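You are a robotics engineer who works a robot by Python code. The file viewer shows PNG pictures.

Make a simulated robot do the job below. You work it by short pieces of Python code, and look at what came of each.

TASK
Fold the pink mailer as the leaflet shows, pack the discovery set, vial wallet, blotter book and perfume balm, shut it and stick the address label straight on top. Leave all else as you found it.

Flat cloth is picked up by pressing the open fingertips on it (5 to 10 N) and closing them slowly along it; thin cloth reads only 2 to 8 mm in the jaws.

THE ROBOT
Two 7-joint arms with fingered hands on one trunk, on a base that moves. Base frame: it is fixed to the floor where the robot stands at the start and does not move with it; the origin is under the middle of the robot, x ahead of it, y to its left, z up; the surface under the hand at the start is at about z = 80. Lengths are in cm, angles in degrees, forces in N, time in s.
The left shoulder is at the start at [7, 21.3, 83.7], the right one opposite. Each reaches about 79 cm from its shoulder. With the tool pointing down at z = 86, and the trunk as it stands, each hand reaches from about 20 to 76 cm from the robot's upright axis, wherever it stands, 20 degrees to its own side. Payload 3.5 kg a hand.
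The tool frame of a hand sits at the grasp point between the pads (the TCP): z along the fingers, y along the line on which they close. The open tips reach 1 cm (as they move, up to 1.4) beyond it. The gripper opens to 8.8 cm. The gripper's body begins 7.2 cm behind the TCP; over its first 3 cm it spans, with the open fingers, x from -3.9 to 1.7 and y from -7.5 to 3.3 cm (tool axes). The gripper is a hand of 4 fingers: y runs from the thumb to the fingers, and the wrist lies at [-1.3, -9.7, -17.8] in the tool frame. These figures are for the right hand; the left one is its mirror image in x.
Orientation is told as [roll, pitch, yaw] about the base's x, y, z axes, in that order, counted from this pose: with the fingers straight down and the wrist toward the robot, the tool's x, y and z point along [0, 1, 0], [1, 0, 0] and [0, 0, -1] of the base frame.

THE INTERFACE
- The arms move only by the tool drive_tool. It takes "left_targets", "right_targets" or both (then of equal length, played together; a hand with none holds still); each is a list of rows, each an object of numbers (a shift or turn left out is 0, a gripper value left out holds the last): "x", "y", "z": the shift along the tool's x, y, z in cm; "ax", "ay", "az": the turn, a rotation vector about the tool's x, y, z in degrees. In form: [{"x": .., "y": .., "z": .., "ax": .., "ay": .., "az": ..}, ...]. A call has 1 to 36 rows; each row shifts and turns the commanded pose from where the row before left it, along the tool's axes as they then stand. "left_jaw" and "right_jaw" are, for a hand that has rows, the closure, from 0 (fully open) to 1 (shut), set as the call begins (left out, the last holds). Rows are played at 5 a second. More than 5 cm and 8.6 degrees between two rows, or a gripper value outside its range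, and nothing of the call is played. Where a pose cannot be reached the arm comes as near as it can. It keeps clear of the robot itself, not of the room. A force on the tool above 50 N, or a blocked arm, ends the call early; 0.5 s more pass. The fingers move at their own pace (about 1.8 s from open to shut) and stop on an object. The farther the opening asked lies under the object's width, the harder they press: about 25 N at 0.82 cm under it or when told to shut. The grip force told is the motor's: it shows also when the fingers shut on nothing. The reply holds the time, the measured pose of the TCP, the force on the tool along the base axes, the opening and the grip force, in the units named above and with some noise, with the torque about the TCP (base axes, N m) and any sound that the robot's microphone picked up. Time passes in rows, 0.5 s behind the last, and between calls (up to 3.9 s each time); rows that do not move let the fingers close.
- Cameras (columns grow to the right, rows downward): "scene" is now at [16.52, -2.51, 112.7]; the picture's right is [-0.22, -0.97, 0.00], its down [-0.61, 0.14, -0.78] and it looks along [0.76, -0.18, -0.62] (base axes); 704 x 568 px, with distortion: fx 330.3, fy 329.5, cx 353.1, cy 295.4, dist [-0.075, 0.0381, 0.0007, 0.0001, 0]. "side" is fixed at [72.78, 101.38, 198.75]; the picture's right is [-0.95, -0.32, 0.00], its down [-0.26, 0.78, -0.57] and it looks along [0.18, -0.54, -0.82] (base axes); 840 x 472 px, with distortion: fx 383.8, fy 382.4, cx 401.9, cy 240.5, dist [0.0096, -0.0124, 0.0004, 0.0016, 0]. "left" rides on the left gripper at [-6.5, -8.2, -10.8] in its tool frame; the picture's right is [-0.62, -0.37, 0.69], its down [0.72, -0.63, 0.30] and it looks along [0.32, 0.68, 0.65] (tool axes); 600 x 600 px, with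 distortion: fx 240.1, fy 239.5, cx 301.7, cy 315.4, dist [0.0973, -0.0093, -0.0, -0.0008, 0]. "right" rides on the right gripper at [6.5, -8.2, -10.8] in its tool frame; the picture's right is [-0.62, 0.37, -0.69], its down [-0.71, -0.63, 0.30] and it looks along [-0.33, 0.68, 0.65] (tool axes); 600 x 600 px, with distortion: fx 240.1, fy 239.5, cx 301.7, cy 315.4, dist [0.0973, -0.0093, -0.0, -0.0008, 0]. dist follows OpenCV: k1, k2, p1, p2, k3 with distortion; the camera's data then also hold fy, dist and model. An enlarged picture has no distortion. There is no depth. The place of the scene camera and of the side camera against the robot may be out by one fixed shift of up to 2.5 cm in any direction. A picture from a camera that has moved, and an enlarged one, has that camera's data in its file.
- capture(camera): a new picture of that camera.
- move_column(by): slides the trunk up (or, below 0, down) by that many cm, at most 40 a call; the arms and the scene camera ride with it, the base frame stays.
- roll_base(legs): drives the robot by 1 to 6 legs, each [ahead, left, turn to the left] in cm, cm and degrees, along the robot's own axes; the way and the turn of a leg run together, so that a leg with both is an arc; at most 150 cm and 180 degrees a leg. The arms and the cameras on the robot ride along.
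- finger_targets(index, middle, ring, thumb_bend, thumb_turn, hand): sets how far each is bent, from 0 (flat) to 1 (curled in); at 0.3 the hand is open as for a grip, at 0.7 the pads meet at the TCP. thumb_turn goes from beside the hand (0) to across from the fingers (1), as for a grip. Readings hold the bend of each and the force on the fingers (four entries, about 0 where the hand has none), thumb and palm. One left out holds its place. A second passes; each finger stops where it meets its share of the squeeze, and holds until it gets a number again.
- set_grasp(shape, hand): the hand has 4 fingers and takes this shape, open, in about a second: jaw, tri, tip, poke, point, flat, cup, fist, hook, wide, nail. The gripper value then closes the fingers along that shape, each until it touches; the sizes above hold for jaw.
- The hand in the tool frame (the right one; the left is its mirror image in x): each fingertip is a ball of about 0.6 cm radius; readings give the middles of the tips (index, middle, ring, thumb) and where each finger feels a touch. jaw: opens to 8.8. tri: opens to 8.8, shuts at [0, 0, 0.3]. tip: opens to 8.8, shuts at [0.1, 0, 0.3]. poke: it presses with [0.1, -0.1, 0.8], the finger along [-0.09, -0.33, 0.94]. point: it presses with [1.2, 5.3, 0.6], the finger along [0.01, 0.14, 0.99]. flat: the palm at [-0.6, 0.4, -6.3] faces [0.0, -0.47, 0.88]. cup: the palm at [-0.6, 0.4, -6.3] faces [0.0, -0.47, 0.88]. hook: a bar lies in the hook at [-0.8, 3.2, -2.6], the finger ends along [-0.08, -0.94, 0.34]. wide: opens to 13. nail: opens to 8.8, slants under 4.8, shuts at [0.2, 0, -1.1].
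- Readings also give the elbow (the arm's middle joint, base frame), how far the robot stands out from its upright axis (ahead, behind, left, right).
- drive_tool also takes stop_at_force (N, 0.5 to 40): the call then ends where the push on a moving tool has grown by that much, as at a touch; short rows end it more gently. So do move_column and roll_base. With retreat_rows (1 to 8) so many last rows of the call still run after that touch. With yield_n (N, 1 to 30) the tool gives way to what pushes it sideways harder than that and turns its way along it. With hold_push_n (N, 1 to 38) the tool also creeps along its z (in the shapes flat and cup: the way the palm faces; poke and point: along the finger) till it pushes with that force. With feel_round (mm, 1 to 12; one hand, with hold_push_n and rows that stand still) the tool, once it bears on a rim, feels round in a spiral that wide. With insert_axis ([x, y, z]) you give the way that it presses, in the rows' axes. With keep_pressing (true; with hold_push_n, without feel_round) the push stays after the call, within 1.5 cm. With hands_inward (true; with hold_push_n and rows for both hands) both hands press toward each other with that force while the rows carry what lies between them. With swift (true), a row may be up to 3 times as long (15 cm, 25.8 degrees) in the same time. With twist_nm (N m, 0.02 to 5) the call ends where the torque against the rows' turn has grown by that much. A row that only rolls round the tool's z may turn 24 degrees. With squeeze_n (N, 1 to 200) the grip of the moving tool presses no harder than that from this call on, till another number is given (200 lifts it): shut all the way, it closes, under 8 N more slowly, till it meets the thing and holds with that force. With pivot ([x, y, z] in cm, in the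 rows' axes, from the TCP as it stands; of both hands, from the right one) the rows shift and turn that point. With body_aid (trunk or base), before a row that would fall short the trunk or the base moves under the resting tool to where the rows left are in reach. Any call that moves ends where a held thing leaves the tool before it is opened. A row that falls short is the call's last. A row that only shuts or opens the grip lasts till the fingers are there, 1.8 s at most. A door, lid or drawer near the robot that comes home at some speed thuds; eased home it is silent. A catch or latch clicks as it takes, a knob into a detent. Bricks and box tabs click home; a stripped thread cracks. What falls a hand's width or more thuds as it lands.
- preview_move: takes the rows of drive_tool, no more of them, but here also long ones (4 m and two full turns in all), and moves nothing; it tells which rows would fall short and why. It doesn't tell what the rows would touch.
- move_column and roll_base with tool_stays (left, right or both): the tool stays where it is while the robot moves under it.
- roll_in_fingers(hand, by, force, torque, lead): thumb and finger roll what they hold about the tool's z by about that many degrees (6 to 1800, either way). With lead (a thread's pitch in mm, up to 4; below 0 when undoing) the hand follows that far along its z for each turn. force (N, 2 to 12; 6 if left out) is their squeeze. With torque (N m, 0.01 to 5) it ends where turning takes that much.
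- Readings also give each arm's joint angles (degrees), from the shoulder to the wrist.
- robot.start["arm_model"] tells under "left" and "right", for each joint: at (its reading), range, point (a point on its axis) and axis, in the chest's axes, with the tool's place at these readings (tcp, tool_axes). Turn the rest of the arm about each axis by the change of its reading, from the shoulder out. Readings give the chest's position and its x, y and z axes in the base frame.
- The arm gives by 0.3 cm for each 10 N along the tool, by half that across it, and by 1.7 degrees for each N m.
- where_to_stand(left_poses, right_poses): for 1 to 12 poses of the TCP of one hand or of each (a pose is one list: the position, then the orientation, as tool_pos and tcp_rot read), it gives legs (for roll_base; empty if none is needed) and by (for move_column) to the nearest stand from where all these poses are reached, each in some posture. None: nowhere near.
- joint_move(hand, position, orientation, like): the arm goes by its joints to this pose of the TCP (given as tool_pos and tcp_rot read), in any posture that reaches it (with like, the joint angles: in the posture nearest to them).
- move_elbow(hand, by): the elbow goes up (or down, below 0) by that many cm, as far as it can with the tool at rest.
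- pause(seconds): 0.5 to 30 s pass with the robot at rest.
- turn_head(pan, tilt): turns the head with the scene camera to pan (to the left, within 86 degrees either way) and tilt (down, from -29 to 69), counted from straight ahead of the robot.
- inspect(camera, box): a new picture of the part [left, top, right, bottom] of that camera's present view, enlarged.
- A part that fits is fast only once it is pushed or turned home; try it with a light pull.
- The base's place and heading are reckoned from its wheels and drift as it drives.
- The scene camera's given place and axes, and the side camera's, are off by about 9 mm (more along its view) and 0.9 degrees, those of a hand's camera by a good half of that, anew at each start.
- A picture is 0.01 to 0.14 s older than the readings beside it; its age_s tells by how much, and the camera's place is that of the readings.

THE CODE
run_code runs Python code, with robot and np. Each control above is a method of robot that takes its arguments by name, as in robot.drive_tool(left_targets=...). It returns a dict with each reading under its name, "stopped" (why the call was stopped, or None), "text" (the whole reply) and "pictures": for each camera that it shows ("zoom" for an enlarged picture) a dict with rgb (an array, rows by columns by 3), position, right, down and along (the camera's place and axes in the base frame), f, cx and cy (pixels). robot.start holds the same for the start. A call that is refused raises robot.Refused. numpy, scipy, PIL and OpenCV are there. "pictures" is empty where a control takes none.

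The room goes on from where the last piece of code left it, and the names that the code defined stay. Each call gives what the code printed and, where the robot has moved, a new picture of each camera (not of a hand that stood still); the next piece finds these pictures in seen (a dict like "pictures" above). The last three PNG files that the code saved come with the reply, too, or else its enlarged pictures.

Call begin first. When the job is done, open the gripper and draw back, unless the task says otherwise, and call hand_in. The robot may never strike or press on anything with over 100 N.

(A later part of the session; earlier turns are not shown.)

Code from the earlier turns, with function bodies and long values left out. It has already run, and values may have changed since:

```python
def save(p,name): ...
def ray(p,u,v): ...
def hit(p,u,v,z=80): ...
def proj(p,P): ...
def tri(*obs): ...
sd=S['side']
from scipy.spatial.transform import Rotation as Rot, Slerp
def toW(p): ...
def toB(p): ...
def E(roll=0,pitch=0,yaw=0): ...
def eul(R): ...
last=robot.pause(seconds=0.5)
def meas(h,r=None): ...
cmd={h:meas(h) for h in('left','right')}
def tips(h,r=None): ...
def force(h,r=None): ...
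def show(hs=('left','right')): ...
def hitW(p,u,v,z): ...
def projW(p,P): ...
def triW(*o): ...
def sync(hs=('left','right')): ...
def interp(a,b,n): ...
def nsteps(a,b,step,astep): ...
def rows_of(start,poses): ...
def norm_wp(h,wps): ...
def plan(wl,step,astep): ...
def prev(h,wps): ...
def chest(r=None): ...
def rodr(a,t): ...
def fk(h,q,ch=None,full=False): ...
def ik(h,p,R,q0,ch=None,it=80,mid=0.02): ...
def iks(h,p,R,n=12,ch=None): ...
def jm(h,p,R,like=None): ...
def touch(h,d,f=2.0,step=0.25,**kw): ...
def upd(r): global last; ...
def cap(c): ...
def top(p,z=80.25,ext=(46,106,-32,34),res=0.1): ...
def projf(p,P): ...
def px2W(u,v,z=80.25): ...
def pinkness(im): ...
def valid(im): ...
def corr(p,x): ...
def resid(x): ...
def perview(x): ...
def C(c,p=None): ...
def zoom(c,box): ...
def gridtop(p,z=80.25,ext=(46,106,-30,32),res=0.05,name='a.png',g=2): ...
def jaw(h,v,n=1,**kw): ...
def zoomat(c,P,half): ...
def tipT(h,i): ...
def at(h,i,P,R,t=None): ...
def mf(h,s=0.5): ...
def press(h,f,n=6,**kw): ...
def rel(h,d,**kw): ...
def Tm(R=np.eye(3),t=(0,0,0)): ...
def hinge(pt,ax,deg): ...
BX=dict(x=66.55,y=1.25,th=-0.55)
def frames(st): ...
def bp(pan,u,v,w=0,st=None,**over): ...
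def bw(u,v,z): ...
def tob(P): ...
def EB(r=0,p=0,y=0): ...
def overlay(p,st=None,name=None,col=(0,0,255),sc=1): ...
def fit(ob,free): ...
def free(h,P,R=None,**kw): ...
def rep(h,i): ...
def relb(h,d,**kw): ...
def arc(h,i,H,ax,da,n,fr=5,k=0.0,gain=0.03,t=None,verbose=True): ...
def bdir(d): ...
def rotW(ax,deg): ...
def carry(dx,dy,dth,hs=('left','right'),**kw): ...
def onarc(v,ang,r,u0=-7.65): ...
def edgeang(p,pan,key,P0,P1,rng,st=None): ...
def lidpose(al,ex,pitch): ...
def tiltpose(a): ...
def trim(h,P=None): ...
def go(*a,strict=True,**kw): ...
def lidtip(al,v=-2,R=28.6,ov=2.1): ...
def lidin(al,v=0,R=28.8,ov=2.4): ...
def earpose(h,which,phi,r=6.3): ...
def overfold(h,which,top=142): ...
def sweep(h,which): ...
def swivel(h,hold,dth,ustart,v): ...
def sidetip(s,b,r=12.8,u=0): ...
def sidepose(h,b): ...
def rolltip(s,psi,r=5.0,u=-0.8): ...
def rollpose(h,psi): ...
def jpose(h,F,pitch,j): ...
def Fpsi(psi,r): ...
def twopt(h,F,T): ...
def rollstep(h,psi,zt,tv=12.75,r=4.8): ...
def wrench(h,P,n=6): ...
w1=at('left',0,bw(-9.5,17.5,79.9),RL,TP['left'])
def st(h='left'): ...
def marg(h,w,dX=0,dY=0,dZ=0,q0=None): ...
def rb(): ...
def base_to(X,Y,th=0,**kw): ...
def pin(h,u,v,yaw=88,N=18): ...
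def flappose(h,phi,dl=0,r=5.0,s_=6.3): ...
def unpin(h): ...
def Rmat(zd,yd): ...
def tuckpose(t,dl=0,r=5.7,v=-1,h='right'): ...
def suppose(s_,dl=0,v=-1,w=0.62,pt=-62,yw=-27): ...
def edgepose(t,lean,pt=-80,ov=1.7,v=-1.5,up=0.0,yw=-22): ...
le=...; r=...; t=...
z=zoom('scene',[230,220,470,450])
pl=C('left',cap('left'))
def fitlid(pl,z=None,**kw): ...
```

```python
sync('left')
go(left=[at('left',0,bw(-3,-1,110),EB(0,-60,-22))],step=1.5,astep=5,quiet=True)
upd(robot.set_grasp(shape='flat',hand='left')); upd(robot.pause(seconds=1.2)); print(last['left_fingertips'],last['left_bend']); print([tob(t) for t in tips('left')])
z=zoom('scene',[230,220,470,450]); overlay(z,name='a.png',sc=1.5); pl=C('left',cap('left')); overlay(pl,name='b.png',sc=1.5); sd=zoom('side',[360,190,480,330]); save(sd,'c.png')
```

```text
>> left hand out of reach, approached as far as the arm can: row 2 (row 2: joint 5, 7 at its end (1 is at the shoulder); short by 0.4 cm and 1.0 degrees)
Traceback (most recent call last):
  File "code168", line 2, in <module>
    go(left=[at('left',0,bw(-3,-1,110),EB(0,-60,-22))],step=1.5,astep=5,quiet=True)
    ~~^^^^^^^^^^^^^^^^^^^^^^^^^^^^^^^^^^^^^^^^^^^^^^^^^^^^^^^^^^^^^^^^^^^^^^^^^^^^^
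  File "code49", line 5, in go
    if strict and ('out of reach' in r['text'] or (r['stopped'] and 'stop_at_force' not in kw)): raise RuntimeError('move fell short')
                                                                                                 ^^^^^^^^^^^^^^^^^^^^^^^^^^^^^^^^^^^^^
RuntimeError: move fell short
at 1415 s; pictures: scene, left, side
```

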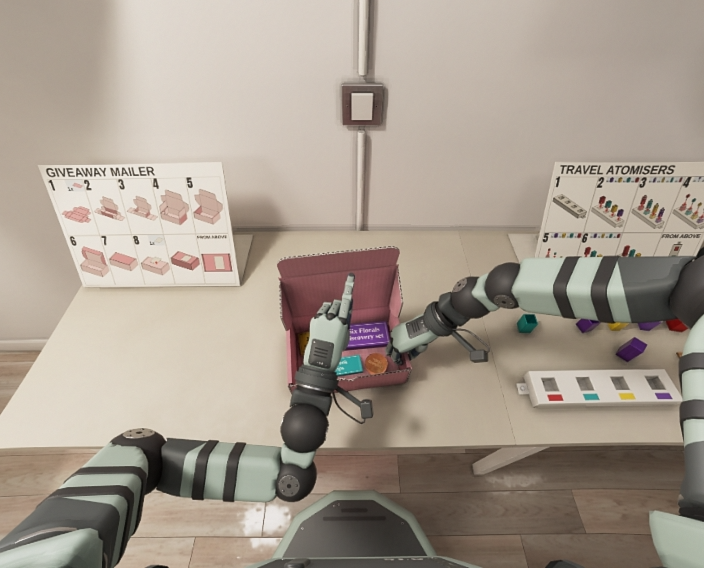

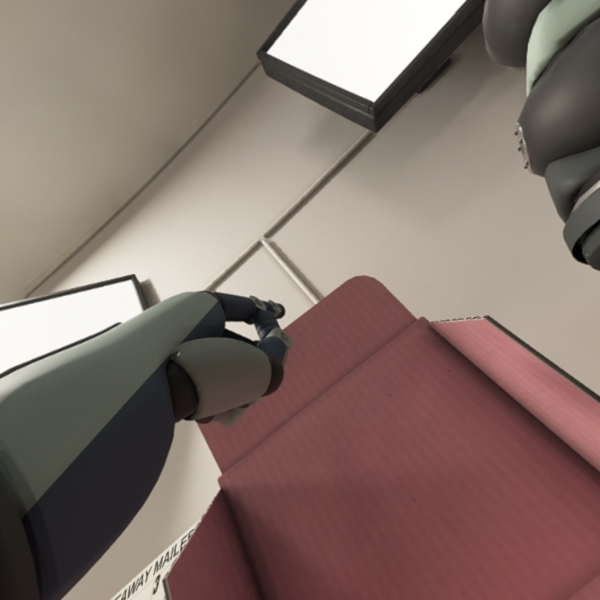

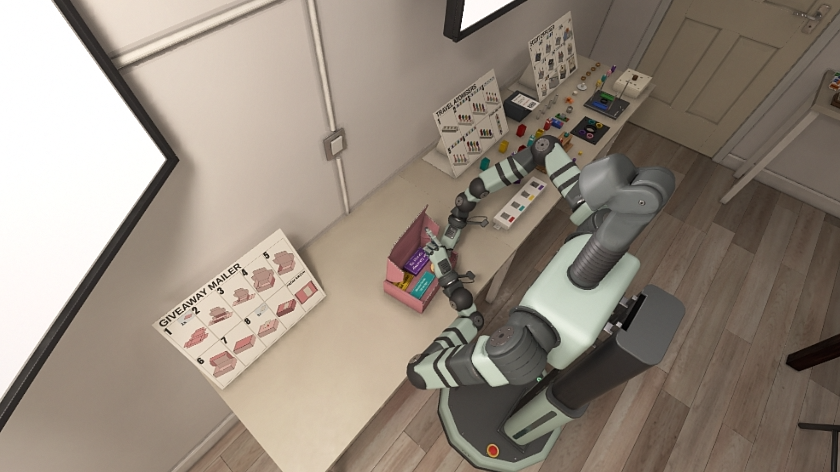

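```python
sync('left'); print(last['left_joint angles'],toW(last['left_elbow']),tob(cmd['left'][0]),eul(cmd['left'][1]))
TF=np.array([0.9,5.6,-3.4])
def flatpose(t,lean,pt,yw=-25,v=0,up=0,ov=0):
    st={**BX,'tuck':t,'lid':lean-(BX['back']-90)}
    Pe=bp('tuck',36.55,v,-0.1,st=st); R=EB(0,pt,yw); n=R@np.array([0,0.57,-0.82]); fd=R@np.array([0,0.82,0.57])
    return at('left',0,Pe+n*up+fd*ov,R,TF)
for yw in (-20,-35):
  for t,le,pt in ((8,4,-40),(45,4,-48),(90,0,-52),(118,-2,-60)):
    w=flatpose(t,le,pt,yw); print(yw,t,'wr',tob(w[0]+w[1]@[1.3,-9.7,-17.8]),'cam',tob(w[0]+w[1]@[-6.5,-8.2,-10.8]),marg('left',w,q0=np.array([100,40,50,110,-20,30,-100.])))
iks('left',*flatpose(8,4,-40,-25)); iks('left',*flatpose(118,-2,-60,-25));
```

```text
[34.7, 25.0, 82.1, 115.8, -83.4, 7.9, -173.1] [41.37 31.07 97.46] [ -0.74  -0.43 101.95] [  0.7 -75.3 -15.2]
-20 8 wr [-14.42   7.55 110.13] cam [-11.78  -1.71 105.73] e 0.00 m 14 d 30.3 q [101.  28.  55. 130.  -6.  82. -68.] elb [ 53.  33. 124.]
-20 45 wr [-18.08   7.54 105.1 ] cam [-14.91  -1.91 101.53] e 6.22 m 1 d 29.8 q [  38.   22.   90.  128.  -83.   45. -171.] elb [43. 30. 98.]
-20 90 wr [-18.59   7.48  99.31] cam [-15.2   -2.05  96.18] e 2.31 m 1 d 33.0 q [  36.   24.   84.  119.  -83.   34. -171.] elb [42. 30. 97.]
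-20 118 wr [-16.83   7.26  93.49] cam [-13.09  -2.4   91.29] e 0.00 m 6 d 38.0 q [  27.   23.   91.  106.  -73.   18. -166.] elb [39. 30. 95.]
-35 8 wr [-11.8   12.36 110.13] cam [-11.64   2.73 105.73] e 0.00 m 14 d 30.0 q [102.  37.  45. 130. -35.  57. -97.] elb [ 50.  37. 124.]
-35 45 wr [-15.46  12.34 105.1 ] cam [-14.85   2.39 101.53] e 0.00 m 14 d 29.3 q [  59.   40.   72.  130.  -61.   45. -149.] elb [ 46.  38. 107.]
-35 90 wr [-15.99  12.24  99.31] cam [-15.19   2.16  96.18] e 0.00 m 20 d 32.4 q [  48.   38.   75.  122.  -63.   31. -152.] elb [ 44.  37. 103.]
-35 118 wr [-14.31  11.87  93.49] cam [-13.2    1.57  91.29] e 0.00 m 19 d 37.6 q [  42.   35.   77.  108.  -65.   17. -146.] elb [ 43.  36. 101.]
  q [113.  22.  37. 130. -27.  76. -72.] elbow [ 52.  31. 129.] wrist [ 51.   9. 110.] margin 14.0
  q [116.  21.  40. 130.  -6.  76. -52.] elbow [ 52.  30. 131.] wrist [ 51.   9. 110.] margin 14.0
  q [131. -17.  32. 129.  60.  69.  48.] elbow [ 48.  11. 137.] wrist [ 51.   9. 110.] margin 6.0
  q [  32.   28.   87.  107.  -70.   19. -160.] elbow [40. 32. 97.] wrist [49.  8. 93.] margin 12.0
  q [ 94.  -5.  29. 111.  36. 112.   6.] elbow [ 55.  17. 120.] wrist [49.  8. 94.] margin 3.0
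at 1415 s; pictures: none, as the robot has not moved
```

```python
go(left=[(bw(-1.5,1,104),EB(0,-68,-36)),(bw(-3,2,107),EB(0,-50,-42))],step=1.5,astep=4,quiet=True); print(last['left_joint angles'],toW(last['left_elbow']))
upd(robot.set_grasp(shape='flat',hand='left')); upd(robot.pause(seconds=1.5)); print(last['left_fingertips'],last['left_bend']); print([tob(t) for t in tips('left')])
z=zoom('scene',[230,220,470,450]); overlay(z,name='a.png',sc=1.5); pl=C('left',cap('left')); overlay(pl,name='b.png',sc=1.5); sd=zoom('side',[360,190,480,330]); save(sd,'c.png')
```

```text
[62.2, 53.9, 80.6, 143.8, -43.2, 43.5, -139.9] [ 42.59  43.36 110.84]
[[-0.9, 7.91, -1.8], [0.87, 9.03, -1.66], [2.71, 8.02, -1.83], [-3.46, 4.8, -3.84]] [0.0, 0.0, 0.01, 0.32, 0.0]
[array([ -0.85,  -0.99, 114.26]), array([  0.95,  -0.23, 115.04]), array([  1.61,   1.65, 114.37]), array([ -5.2 ,  -0.5 , 113.16])]
at 1420 s; pictures: scene, left, side, a.png, b.png, c.png
```

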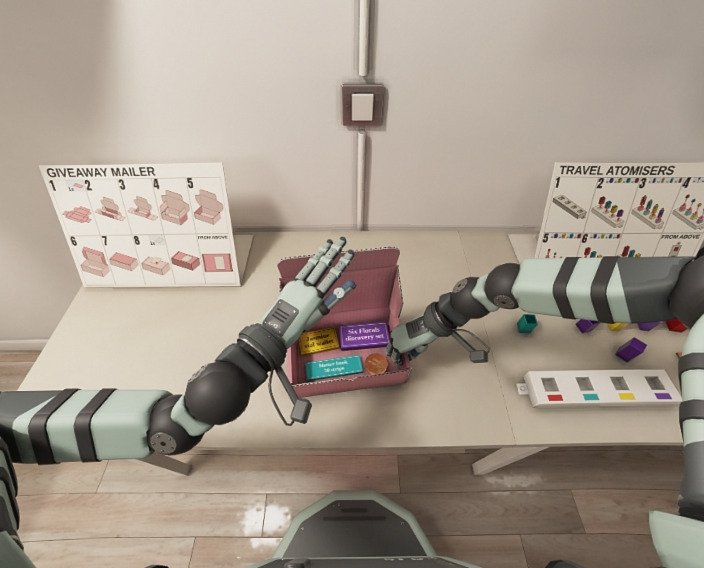

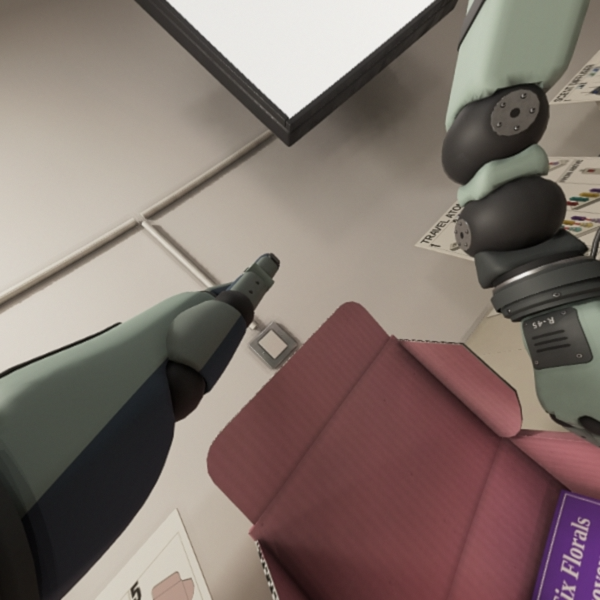

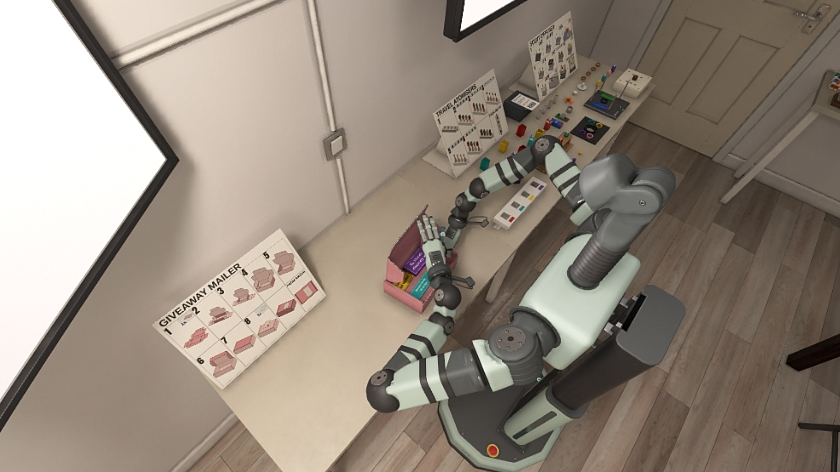

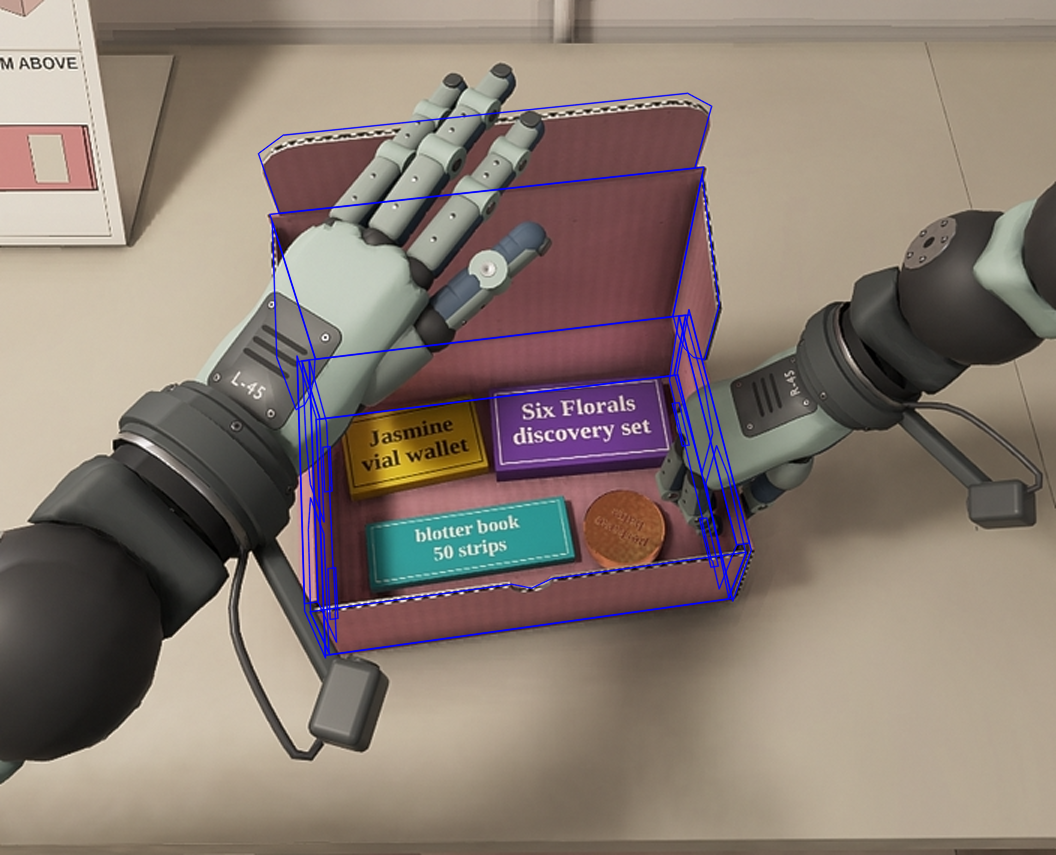

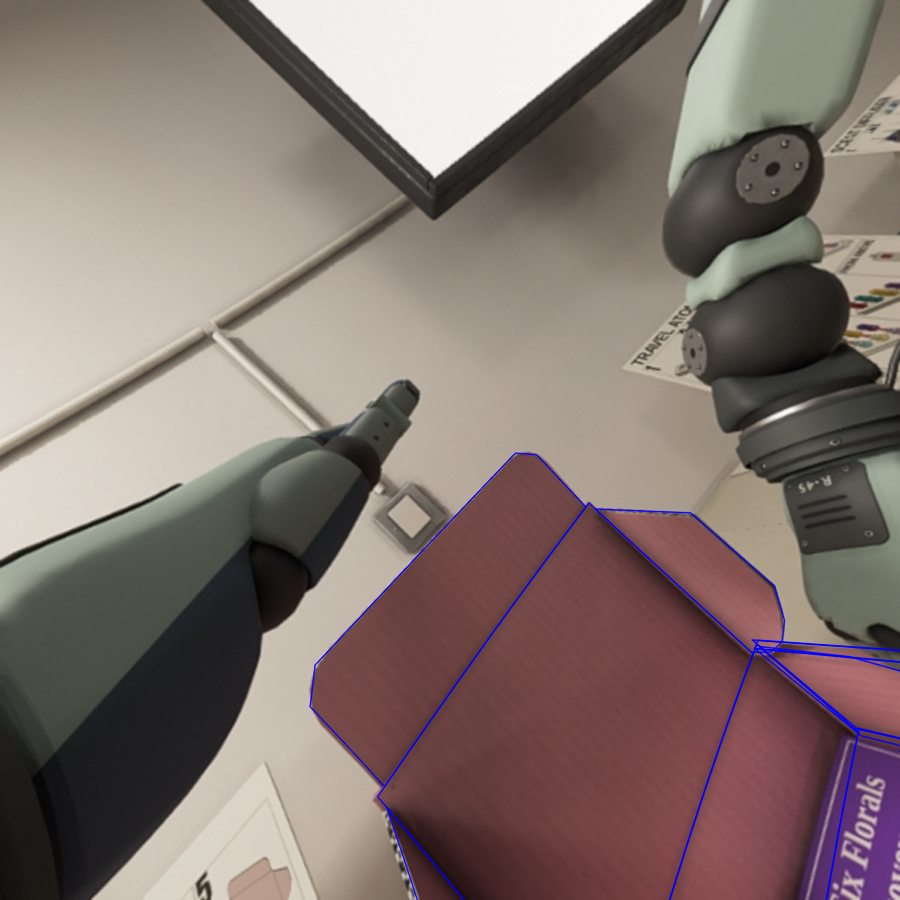

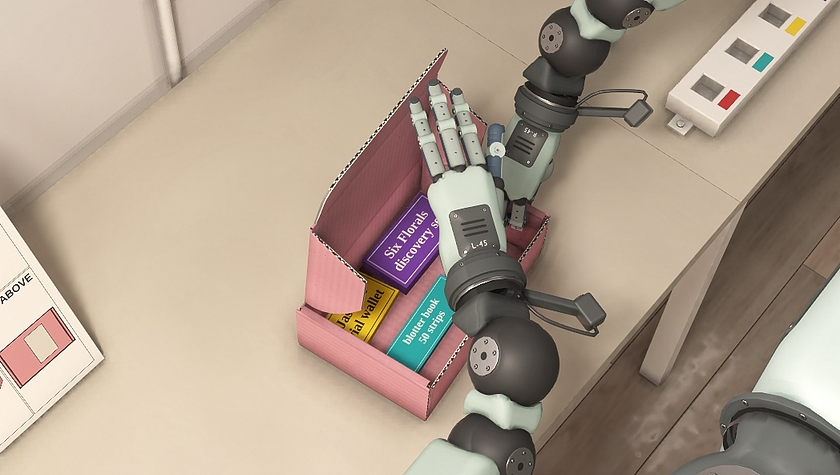

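```python
import inspect as _i
print(BX)
show()
for c in ['scene','side','left','right']:
    p=C(c,cap(c)); 
    globals()['p_'+c]=p
overlay(p_scene,BX,'o1.png',sc=1.5)
overlay(p_side,BX,'o2.png',sc=1.5)
overlay(p_left,BX,'o3.png',sc=1.5)
```

```text
{'x': 65.99, 'y': 1.63, 'th': 7.52, 'front': 88.71, 'back': 91.25, 'lid': 2.3, 'dustL': 86.98, 'tuck': 6.05, 'beL': 90, 'feL': 90, 'feR': 88, 'beR': 88, 'sideR': 90, 'brR': 90, 'inR': 90, 'dustR': 92.05, 'sideL': 90, 'brL': 90, 'inL': 90}
left p [ 62.79   3.37 107.02] rpy [  0.2 -50.4 -34.8] F [-0.9  1.4  0. ] open 0.0 ff [0.1, 0.1, 0.1, 0.1, 0.0, 0.1]
right p [ 63.2 -10.4  85.5] rpy [ 0.2 -0.1 97.3] F [-0.1 -0.4  0.1] open 0.58 ff [9.6, 8.1, 0.1, 0.0, 17.9, 0.0]
at 1420 s; pictures: o1.png, o2.png, o3.png
```

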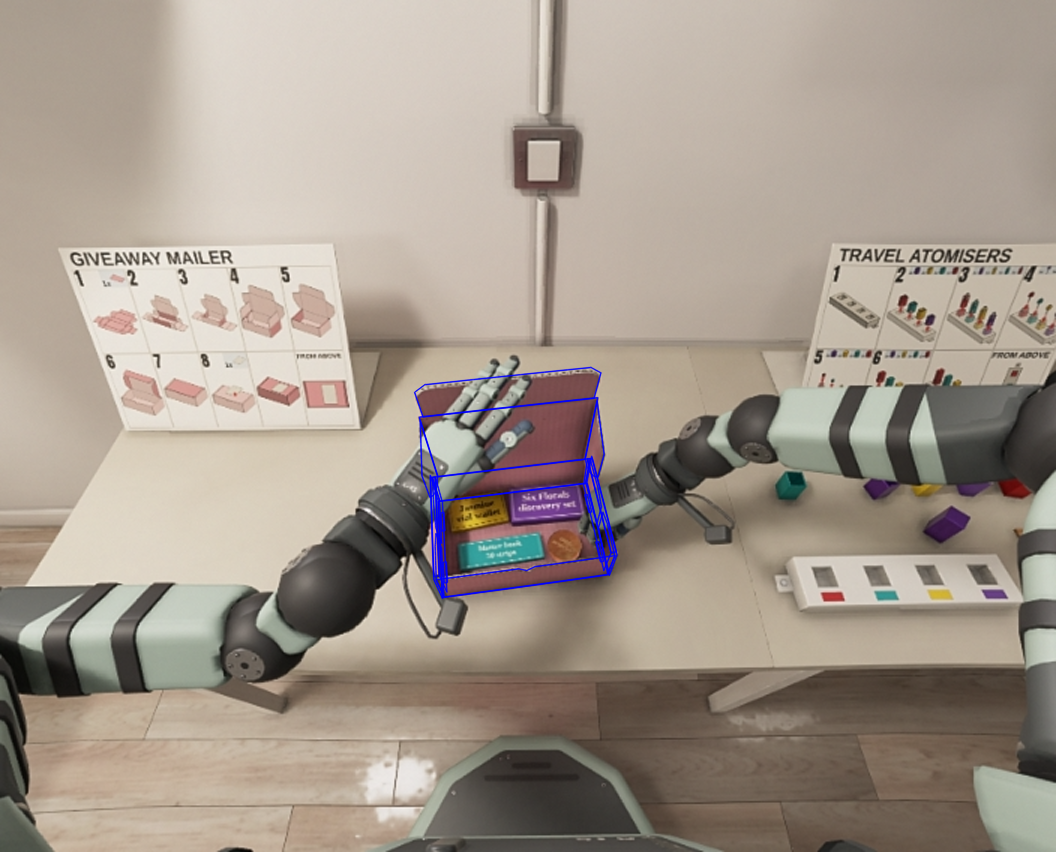

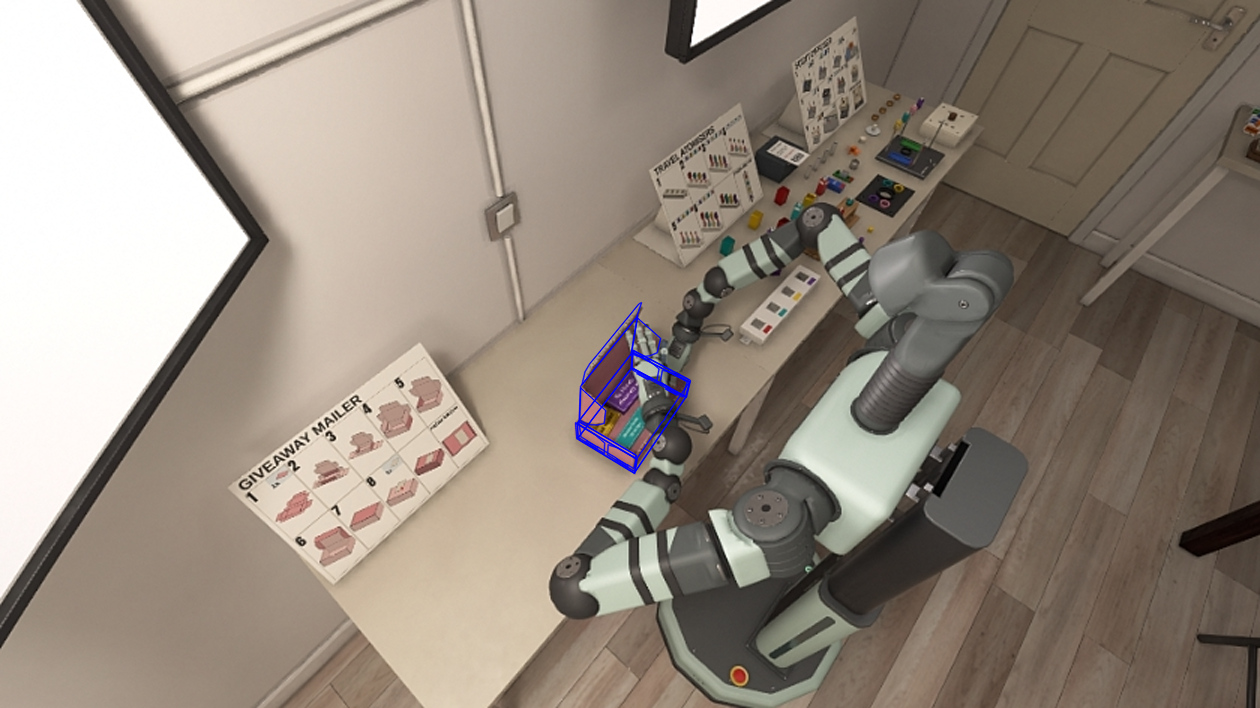

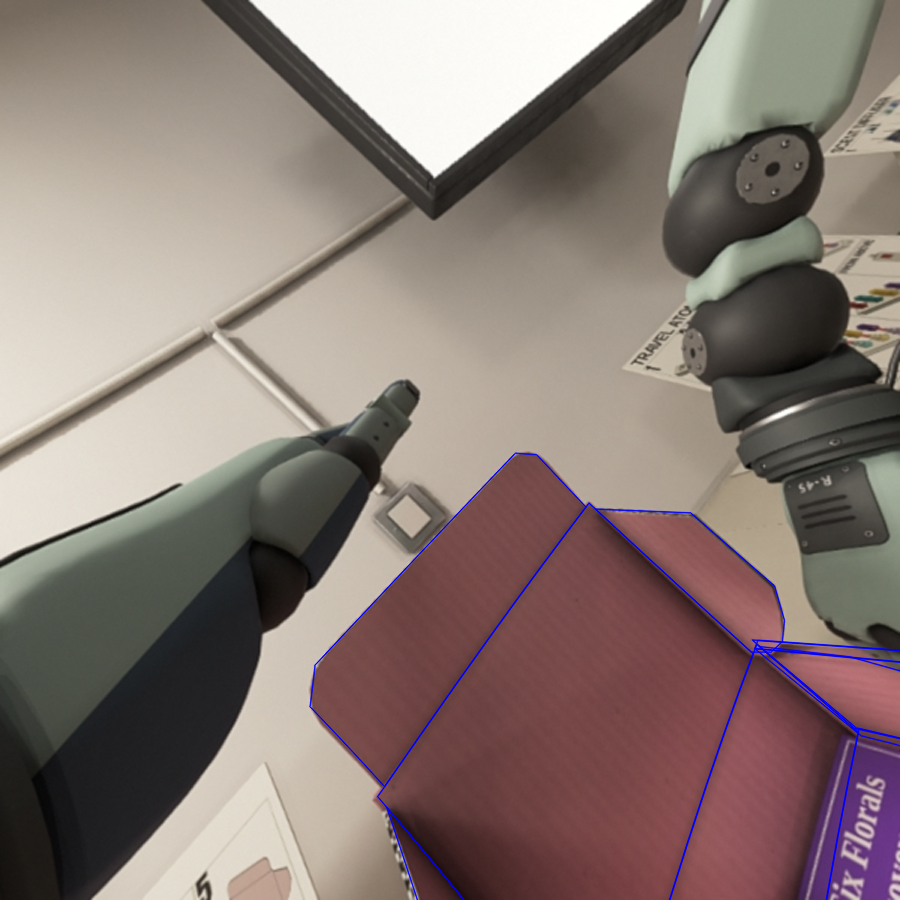

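```python
nF=np.array([0,-0.47,0.88]); fF=np.array([0,0.88,0.47])
def TFp(fd,x=0.9,n=-5.15): return np.array([x,0,0])+fd*fF+n*nF
def fpose(t,lean,tilt,fd=2.5,yw=-38,v=0,up=0,pt=-29):
    st={**BX,'tuck':t,'lid':lean-(BX['back']-90)}
    Pe=bp('tuck',36.55,v,-0.1,st=st); R=rodr(bdir([0,1,0]),-np.radians(tilt))@EB(0,pt,yw)
    return at('left',0,Pe-(R@nF)*up,R,TFp(fd))
q0=None
for t,lean,tilt in [(6,3.5,0),(15,4,2),(30,4,5),(50,3,10),(70,2,15),(90,1,20),(105,0,24),(120,0,30)]:
    w=fpose(t,lean,tilt); R=w[1]
    st={**BX,'tuck':t,'lid':lean-(BX['back']-90)}; Pe=tob(bp('tuck',36.55,0,-0.1,st=st))
    print(t,'edge',Pe.round(1),'fl %.0f'%np.degrees(np.arctan2(7.55-Pe[0],Pe[2]-87.45)),'n',(R@nF).round(2),'cam',tob(w[0]+R@[-6.5,-8.2,-10.8]).round(1),'tip',tob(w[0]+R@[.87,9.03,-1.66]).round(1),'th',tob(w[0]+R@[-3.46,4.8,-3.84]).round(1),marg('left',w))
```

```text
6 edge [  5.6   0.  109. ] fl 5 n [ 0.01 -0.01 -1.  ] cam [-10.7   3.3 109.3] tip [  9.2  -2.9 109.6] th [  2.8  -3.4 109.5] e 0.00 m 16 d 30.8 q [108.  41.  63. 128.  18.  47. -60.] elb [ 49.  39. 127.]
15 edge [  4.4   0.  108.7] fl 9 n [ 0.05 -0.   -1.  ] cam [-11.9   3.3 108.5] tip [  8.   -2.9 109.5] th [  1.6  -3.4 109.1] e 0.00 m 13 d 29.7 q [106.  41.  62. 131.  14.  51. -64.] elb [ 49.  39. 126.]
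30 edge [  2.8  -0.  108. ] fl 13 n [ 0.1   0.   -0.99] cam [-13.4   3.3 106.9] tip [  6.4  -2.9 108.9] th [  0.   -3.4 108.2] e 0.00 m 10 d 28.5 q [104.  41.  57. 134.   0.  57. -77.] elb [ 49.  39. 125.]
50 edge [  1.4   0.  106.5] fl 18 n [ 0.18  0.01 -0.98] cam [-14.6   3.3 104. ] tip [  4.9  -2.9 107.8] th [ -1.4  -3.4 106.5] e 0.00 m 10 d 28.1 q [  97.   37.   45.  134.  -42.   60. -113.] elb [ 51.  37. 122.]
70 edge [  0.6  -0.  104.6] fl 22 n [ 0.27  0.03 -0.96] cam [-15.1   3.3 100.6] tip [  4.   -2.9 106.1] th [ -2.2  -3.4 104.3] e 0.00 m 12 d 28.8 q [  71.   39.   61.  132.  -60.   53. -149.] elb [ 49.  38. 111.]
90 edge [  0.5   0.  102.4] fl 25 n [ 0.35  0.04 -0.93] cam [-14.8   3.3  97.1] tip [  3.8  -2.9 104.2] th [ -2.2  -3.4 101.9] e 0.00 m 12 d 30.7 q [  59.   39.   68.  127.  -63.   44. -160.] elb [ 46.  38. 107.]
105 edge [  1.    0.  100.8] fl 26 n [ 0.41  0.05 -0.91] cam [-14.    3.3  94.4] tip [  4.1  -2.9 102.9] th [ -1.7  -3.4 100.1] e 0.00 m 11 d 32.7 q [  55.   38.   68.  121.  -65.   37. -161.] elb [ 46.  37. 105.]
120 edge [ 1.6  0.  99.1] fl 27 n [ 0.51  0.06 -0.86] cam [-12.6   3.3  91.3] tip [  4.5  -2.9 101.5] th [-1.  -3.4 98.2] e 0.00 m 9 d 35.4 q [  51.   36.   69.  114.  -66.   28. -163.] elb [ 45.  36. 104.]
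at 1420 s; pictures: none, as the robot has not moved
```

```python
w=fpose(6,3.5,0,fd=1.2,up=3)
p0,R0_=cmd['left']
go(left=[(p0+[0,0,4],R0_),(w[0]+bdir([-5,0,1.0]),w[1]),w],step=1.5,astep=4,quiet=True)
w1=fpose(6,3.5,0,fd=1.2,up=-1)
r=go(left=[w1],step=0.25,stop_at_force=1.5,quiet=True)
show(); print(r['stopped'], last.get('left_touch'), tob(meas('left')[0]).round(2), tob(fpose(6,3.5,0,fd=1.2)[0]).round(2), last['left_joint angles'])
for c in ['scene','side','left','right']:
    globals()['p_'+c]=C(c,cap(c))
overlay(p_scene,BX,'o1.png',sc=1.5)
overlay(p_right,BX,'o2.png',sc=1.5)
overlay(p_left,BX,'o3.png',sc=1.5)
```

```text
>> left hand out of reach, approached as far as the arm can: row 1 (row 1: joint 4 at its end (1 is at the shoulder); short by 0.6 cm and 0.0 degrees)
Traceback (most recent call last):
  File "code173", line 3, in <module>
    go(left=[(p0+[0,0,4],R0_),(w[0]+bdir([-5,0,1.0]),w[1]),w],step=1.5,astep=4,quiet=True)
    ~~^^^^^^^^^^^^^^^^^^^^^^^^^^^^^^^^^^^^^^^^^^^^^^^^^^^^^^^^^^^^^^^^^^^^^^^^^^^^^^^^^^^^
  File "code49", line 5, in go
    if strict and ('out of reach' in r['text'] or (r['stopped'] and 'stop_at_force' not in kw)): raise RuntimeError('move fell short')
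                                                                                                 ^^^^^^^^^^^^^^^^^^^^^^^^^^^^^^^^^^^^^
RuntimeError: move fell short
at 1421 s; pictures: scene, left, side
```

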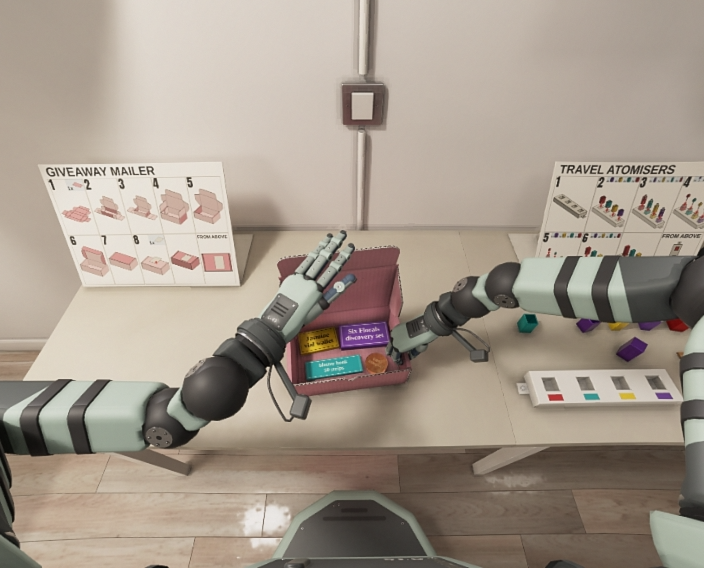

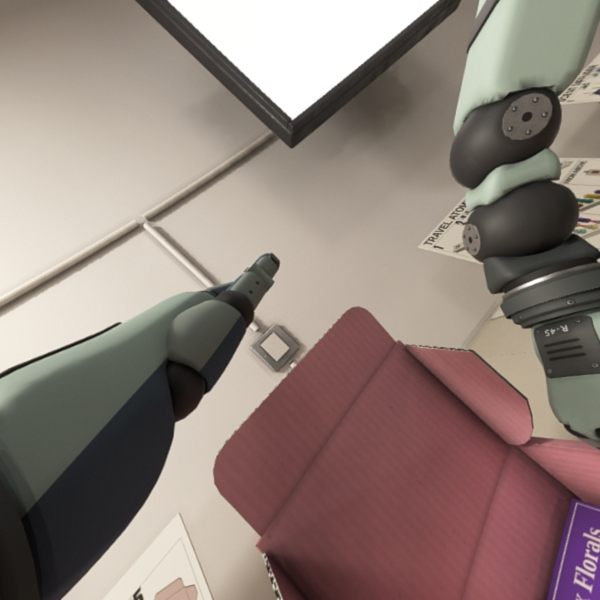

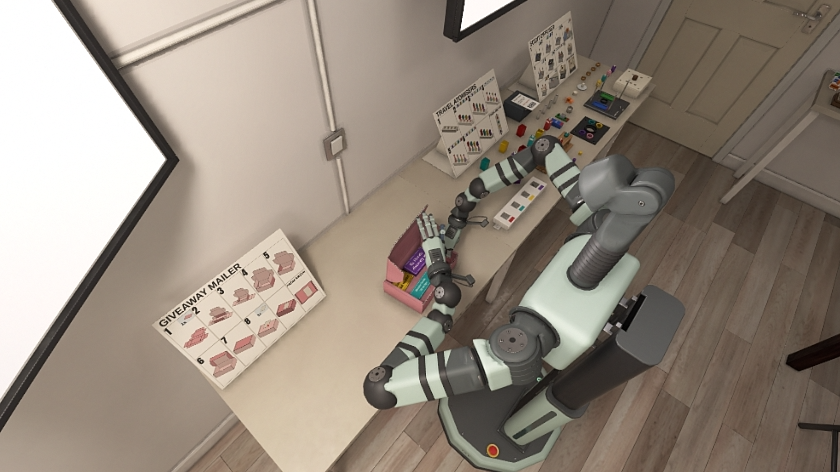

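```python
sync('left'); print(tob(cmd['left'][0]).round(1), [tob(t).round(1) for t in tips('left')], tob(w[0]).round(1))
wa=(bw(-1,-1,109.5),EB(0,-45,-42)); wb=(bw(3,-0.5,108.5),EB(0,-36,-40))
for x in (wa,wb,w):
    print(marg('left',x), [tob(x[0]+x[1]@TFp(fd,xx,-4.6)).round(1) for fd,xx in ((6.1,-.9),(6.2,2.7),(2.4,-3.5),(-2.6,.6))])
```

```text
[ -2.8   2.  107.9] [array([ -0.7,  -1.2, 115.2]), array([  1.1,  -0.4, 115.9]), array([  1.8,   1.4, 115.1]), array([ -5. ,  -0.7, 114.1])] [  4.1   0.  106.8]
e 0.00 m 5 d 25.9 q [102.  45.  58. 139. -24.  55. -98.] elb [ 48.  40. 124.] [array([  1.7,  -4.7, 115.7]), array([  4.2,  -2.1, 115.7]), array([ -2.6,  -4.2, 114.6]), array([ -3.4,   2. , 113.1])]
e 0.00 m 13 d 29.8 q [110.  43.  66. 131.  14.  47. -63.] elb [ 48.  39. 127.] [array([  6.6,  -4.7, 113.9]), array([  8.9,  -2. , 113.9]), array([  2.1,  -4.3, 113.4]), array([  0.9,   2. , 112.7])]
e 0.00 m 17 d 31.5 q [113.  39.  67. 127.  27.  42. -51.] elb [ 49.  38. 129.] [array([  8.3,  -4.4, 111.5]), array([ 10.6,  -1.6, 111.5]), array([  3.8,  -4.2, 111.5]), array([  2.4,   2.1, 111.4])]
at 1421 s; pictures: none, as the robot has not moved
```

```python
go(left=[(bw(-1,-1,108.5),EB(0,-45,-42)),wb,w],step=1.2,astep=4,quiet=True)
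w1=fpose(6,3.5,0,fd=1.2,up=-1)
r=go(left=[w1],step=0.25,stop_at_force=1.5,quiet=True)
show(); print(r['stopped'], last.get('left_touch'), tob(meas('left')[0]).round(2), tob(fpose(6,3.5,0,fd=1.2)[0]).round(2), last['left_joint angles'])
def pics(cs=('scene','side','left','right')):
    for c in cs: globals()['p_'+c]=C(c,cap(c))
pics()
overlay(p_scene,BX,'o1.png',sc=1.5)
overlay(p_right,BX,'o2.png',sc=1.5)
overlay(p_left,BX,'o3.png',sc=1.5)
```

```text
STOPPED: stopped in row 16 (left hand): the force on the tool changed by as much as was asked; the 
left p [ 70.02   2.02 103.27] rpy [ -0.1 -29.  -30.5] F [0.4 0.2 0.3] open 0.0 ff [0.7, 0.0, 0.0, 0.0, 0.1, 0.0]
right p [ 63.19 -10.41  85.49] rpy [ 0.3 -0.1 97.5] F [ 0.6  0.2 -0.2] open 0.58 ff [9.7, 8.2, 0.0, 0.0, 18.2, 0.0]
stopped in row 16 (left hand): the force on the tool changed by as much as was asked; the commanded pose now lies on the row's line, as far along as the tool got [[-0.95, 4.19, -4.07], None, None, None] [  4.04  -0.14 103.27] [  4.14  -0.02 103.84] [97.9, 42.0, 74.4, 125.6, 22.8, 46.7, -64.0]
at 1427 s; pictures: scene, left, side, o1.png, o2.png, o3.png
```

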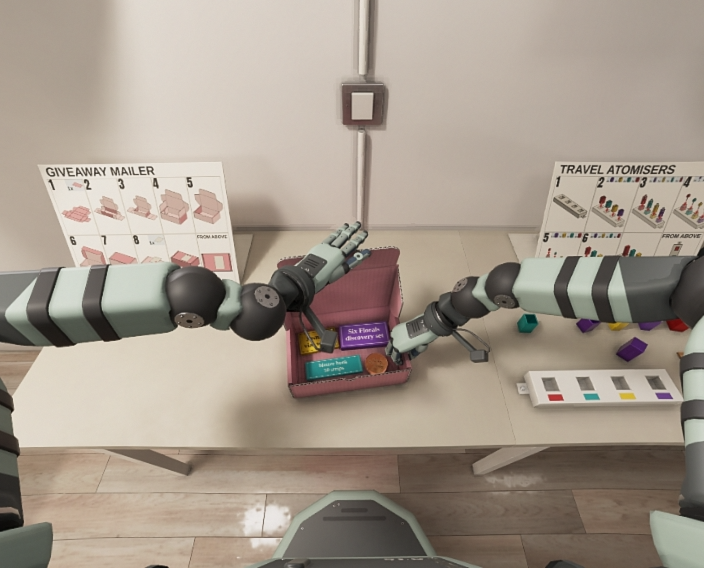

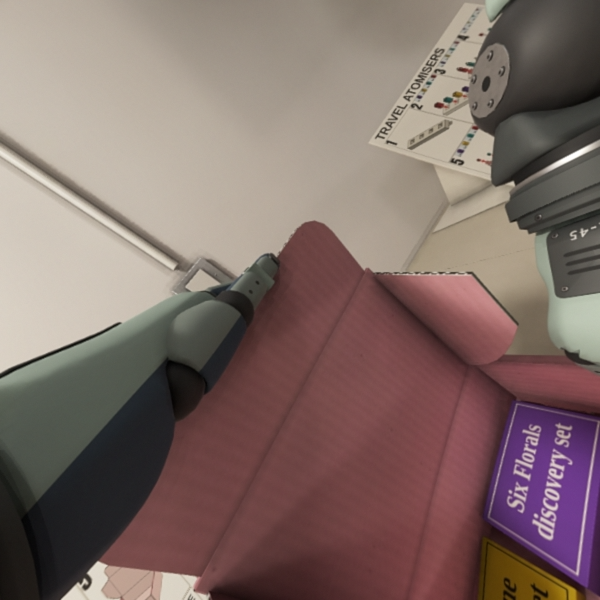

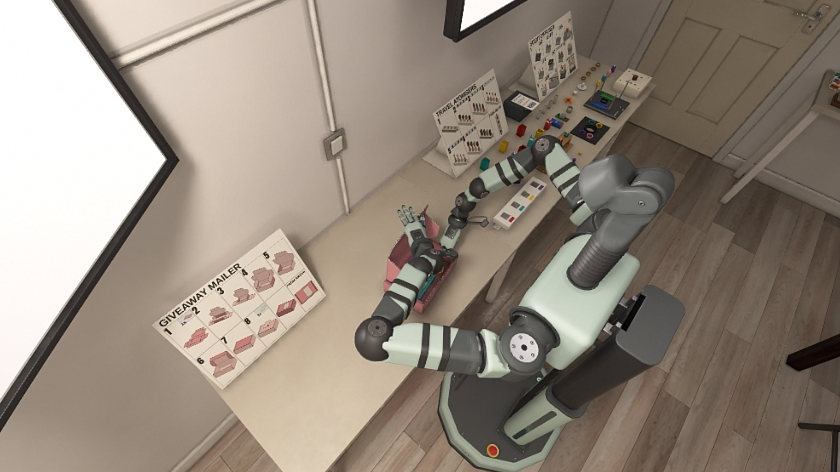

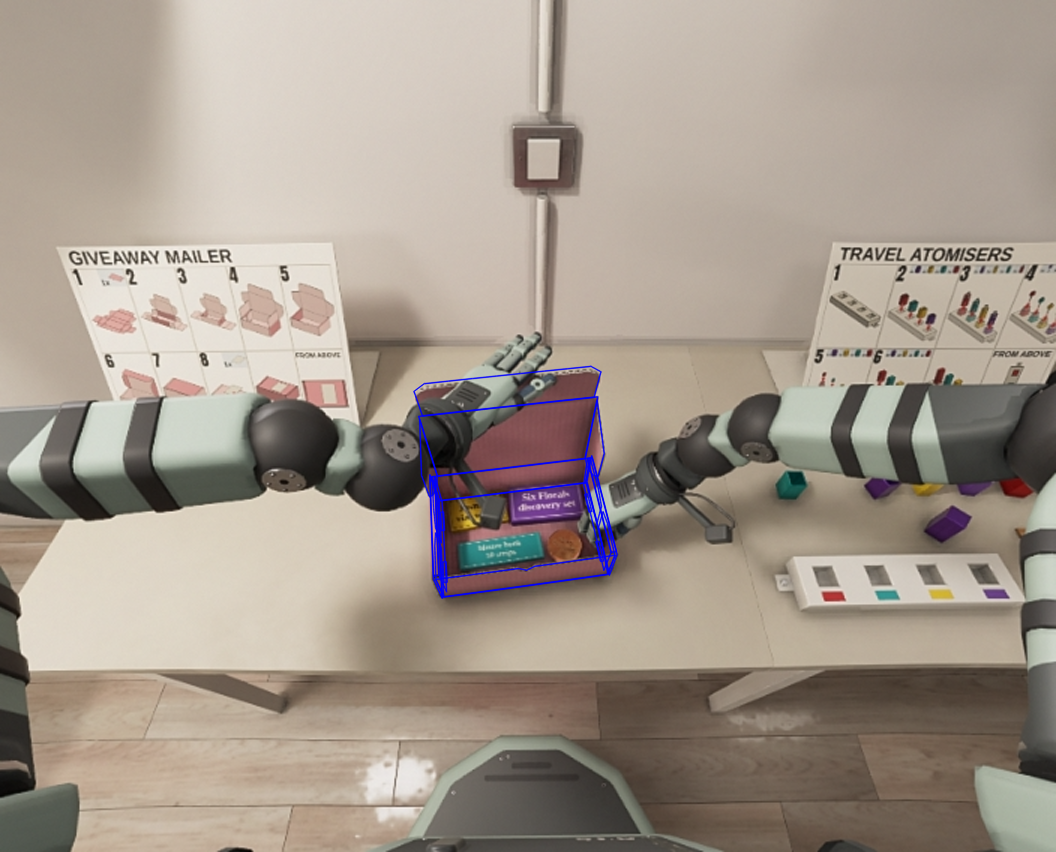

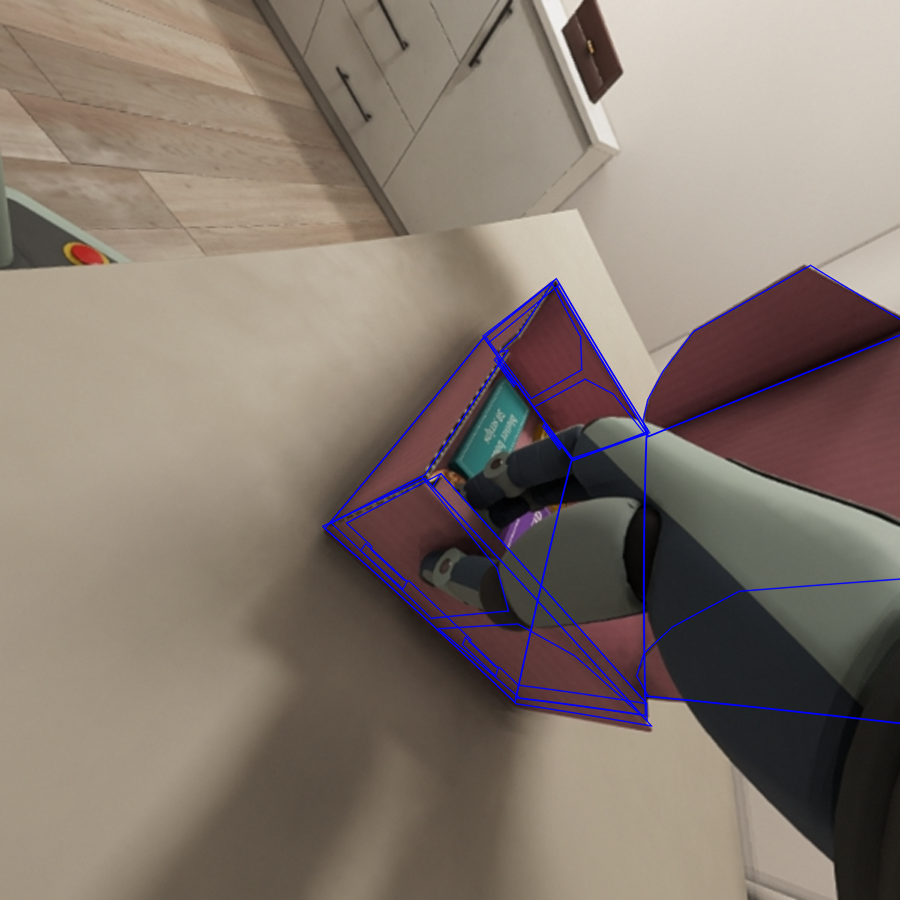

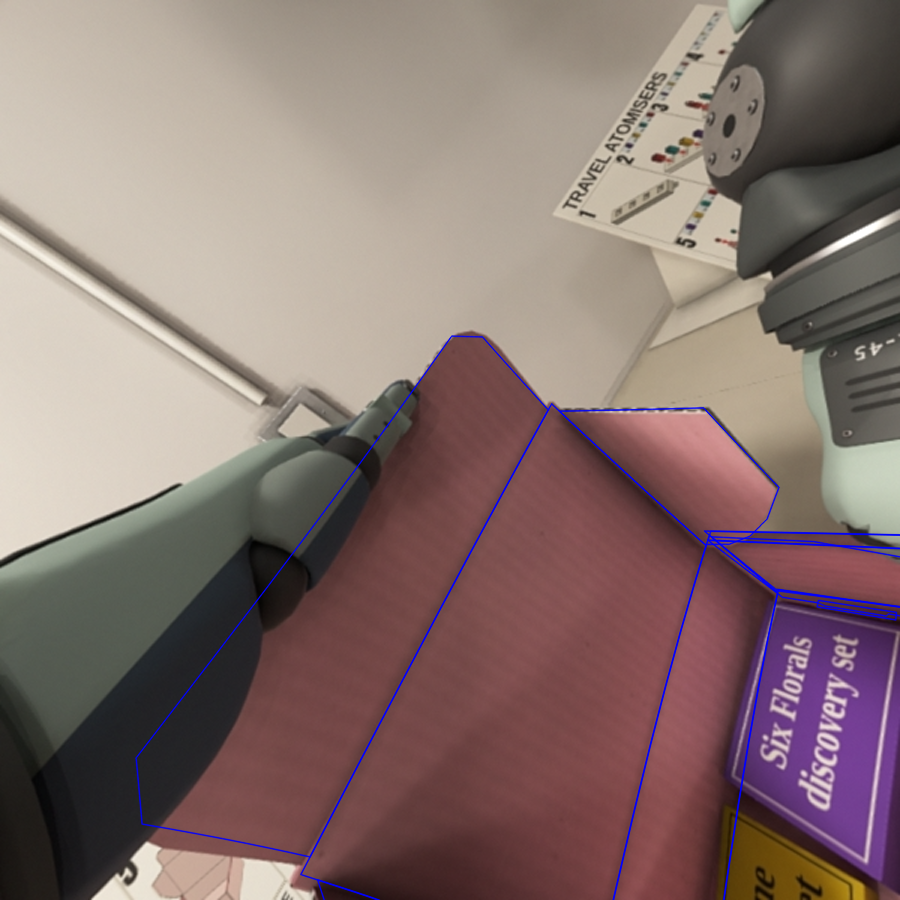

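```python
def stp(t,lean,tilt,up=-0.5,**kw):
    w=fpose(t,lean,tilt,fd=1.2,up=up,**kw)
    r=go(left=[w],step=0.25,astep=1.5,quiet=True,stop_at_force=16)
    F=force('left'); tc=last.get('left_touch')
    P,R=meas('left')
    print(t,'F',(Rot.from_euler('z',-BX['th'],degrees=True).as_matrix()@F).round(1),[(None if x is None else (round(float(np.dot(x,fF)),1),round(float(np.dot(x,nF)),1),tob(P+R@np.array(x)).round(1).tolist())) for x in tc] if tc else None,last['left_finger forces'] if 'left_finger forces' in last else '', bool(r['stopped']))
print([k for k in last.keys() if k.startswith('left')])
for a in [(15,4,1),(25,4,3),(35,4,5),(45,3.5,8)]: stp(*a)
show(); pics()
st_={**BX,'tuck':45,'lid':2.3}
overlay(p_scene,st_,'o1.png',sc=1.5)
overlay(p_right,st_,'o2.png',sc=1.5)
overlay(p_left,st_,'o3.png',sc=1.5)
```

```text
['left_tool_pos', 'left_tcp_rot', 'left_ft_force', 'left_ft_torque', 'left_opening', 'left_grasp_force', 'left_shape', 'left_bend', 'left_finger forces', 'left_fingertips', 'left_touch', 'left_joint angles', 'left_elbow', "left joints allow a turn about the tool's z of"]
15 F [ 0.2  0.3 -0.3] None [0.1, 0.0, 0.0, 0.1, 0.1, 0.0] False
25 F [-0.5 -0.3  1.6] [(3.5, -6.0, [3.8, -3.0, 108.7]), None, None, None] [1.6, 0.1, 0.0, 0.1, 0.1, 0.0] False
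35 F [0.  0.  4.4] [(3.3, -6.1, [2.7, -2.7, 108.5]), None, None, None] [3.7, 0.1, 0.1, 0.0, 0.0, 0.0] False
45 F [-2.5 -0.3  9.2] [(3.2, -6.1, [1.8, -2.7, 108.2]), None, None, None] [9.0, 0.2, 0.1, 0.0, 0.0, 0.1] False
left p [ 66.89   1.68 101.8 ] rpy [  5.5 -35.8 -33.9] F [-2.5 -0.6  9.2] open 0.0 ff [9.0, 0.2, 0.1, 0.0, 0.0, 0.1]
right p [ 63.19 -10.41  85.52] rpy [ 0.1 -0.1 97.2] F [ 1.5 -0.1 -0.3] open 0.58 ff [9.9, 8.2, 0.0, 0.0, 18.2, 0.0]
at 1432 s; pictures: scene, left, side, o1.png, o2.png, o3.png
```

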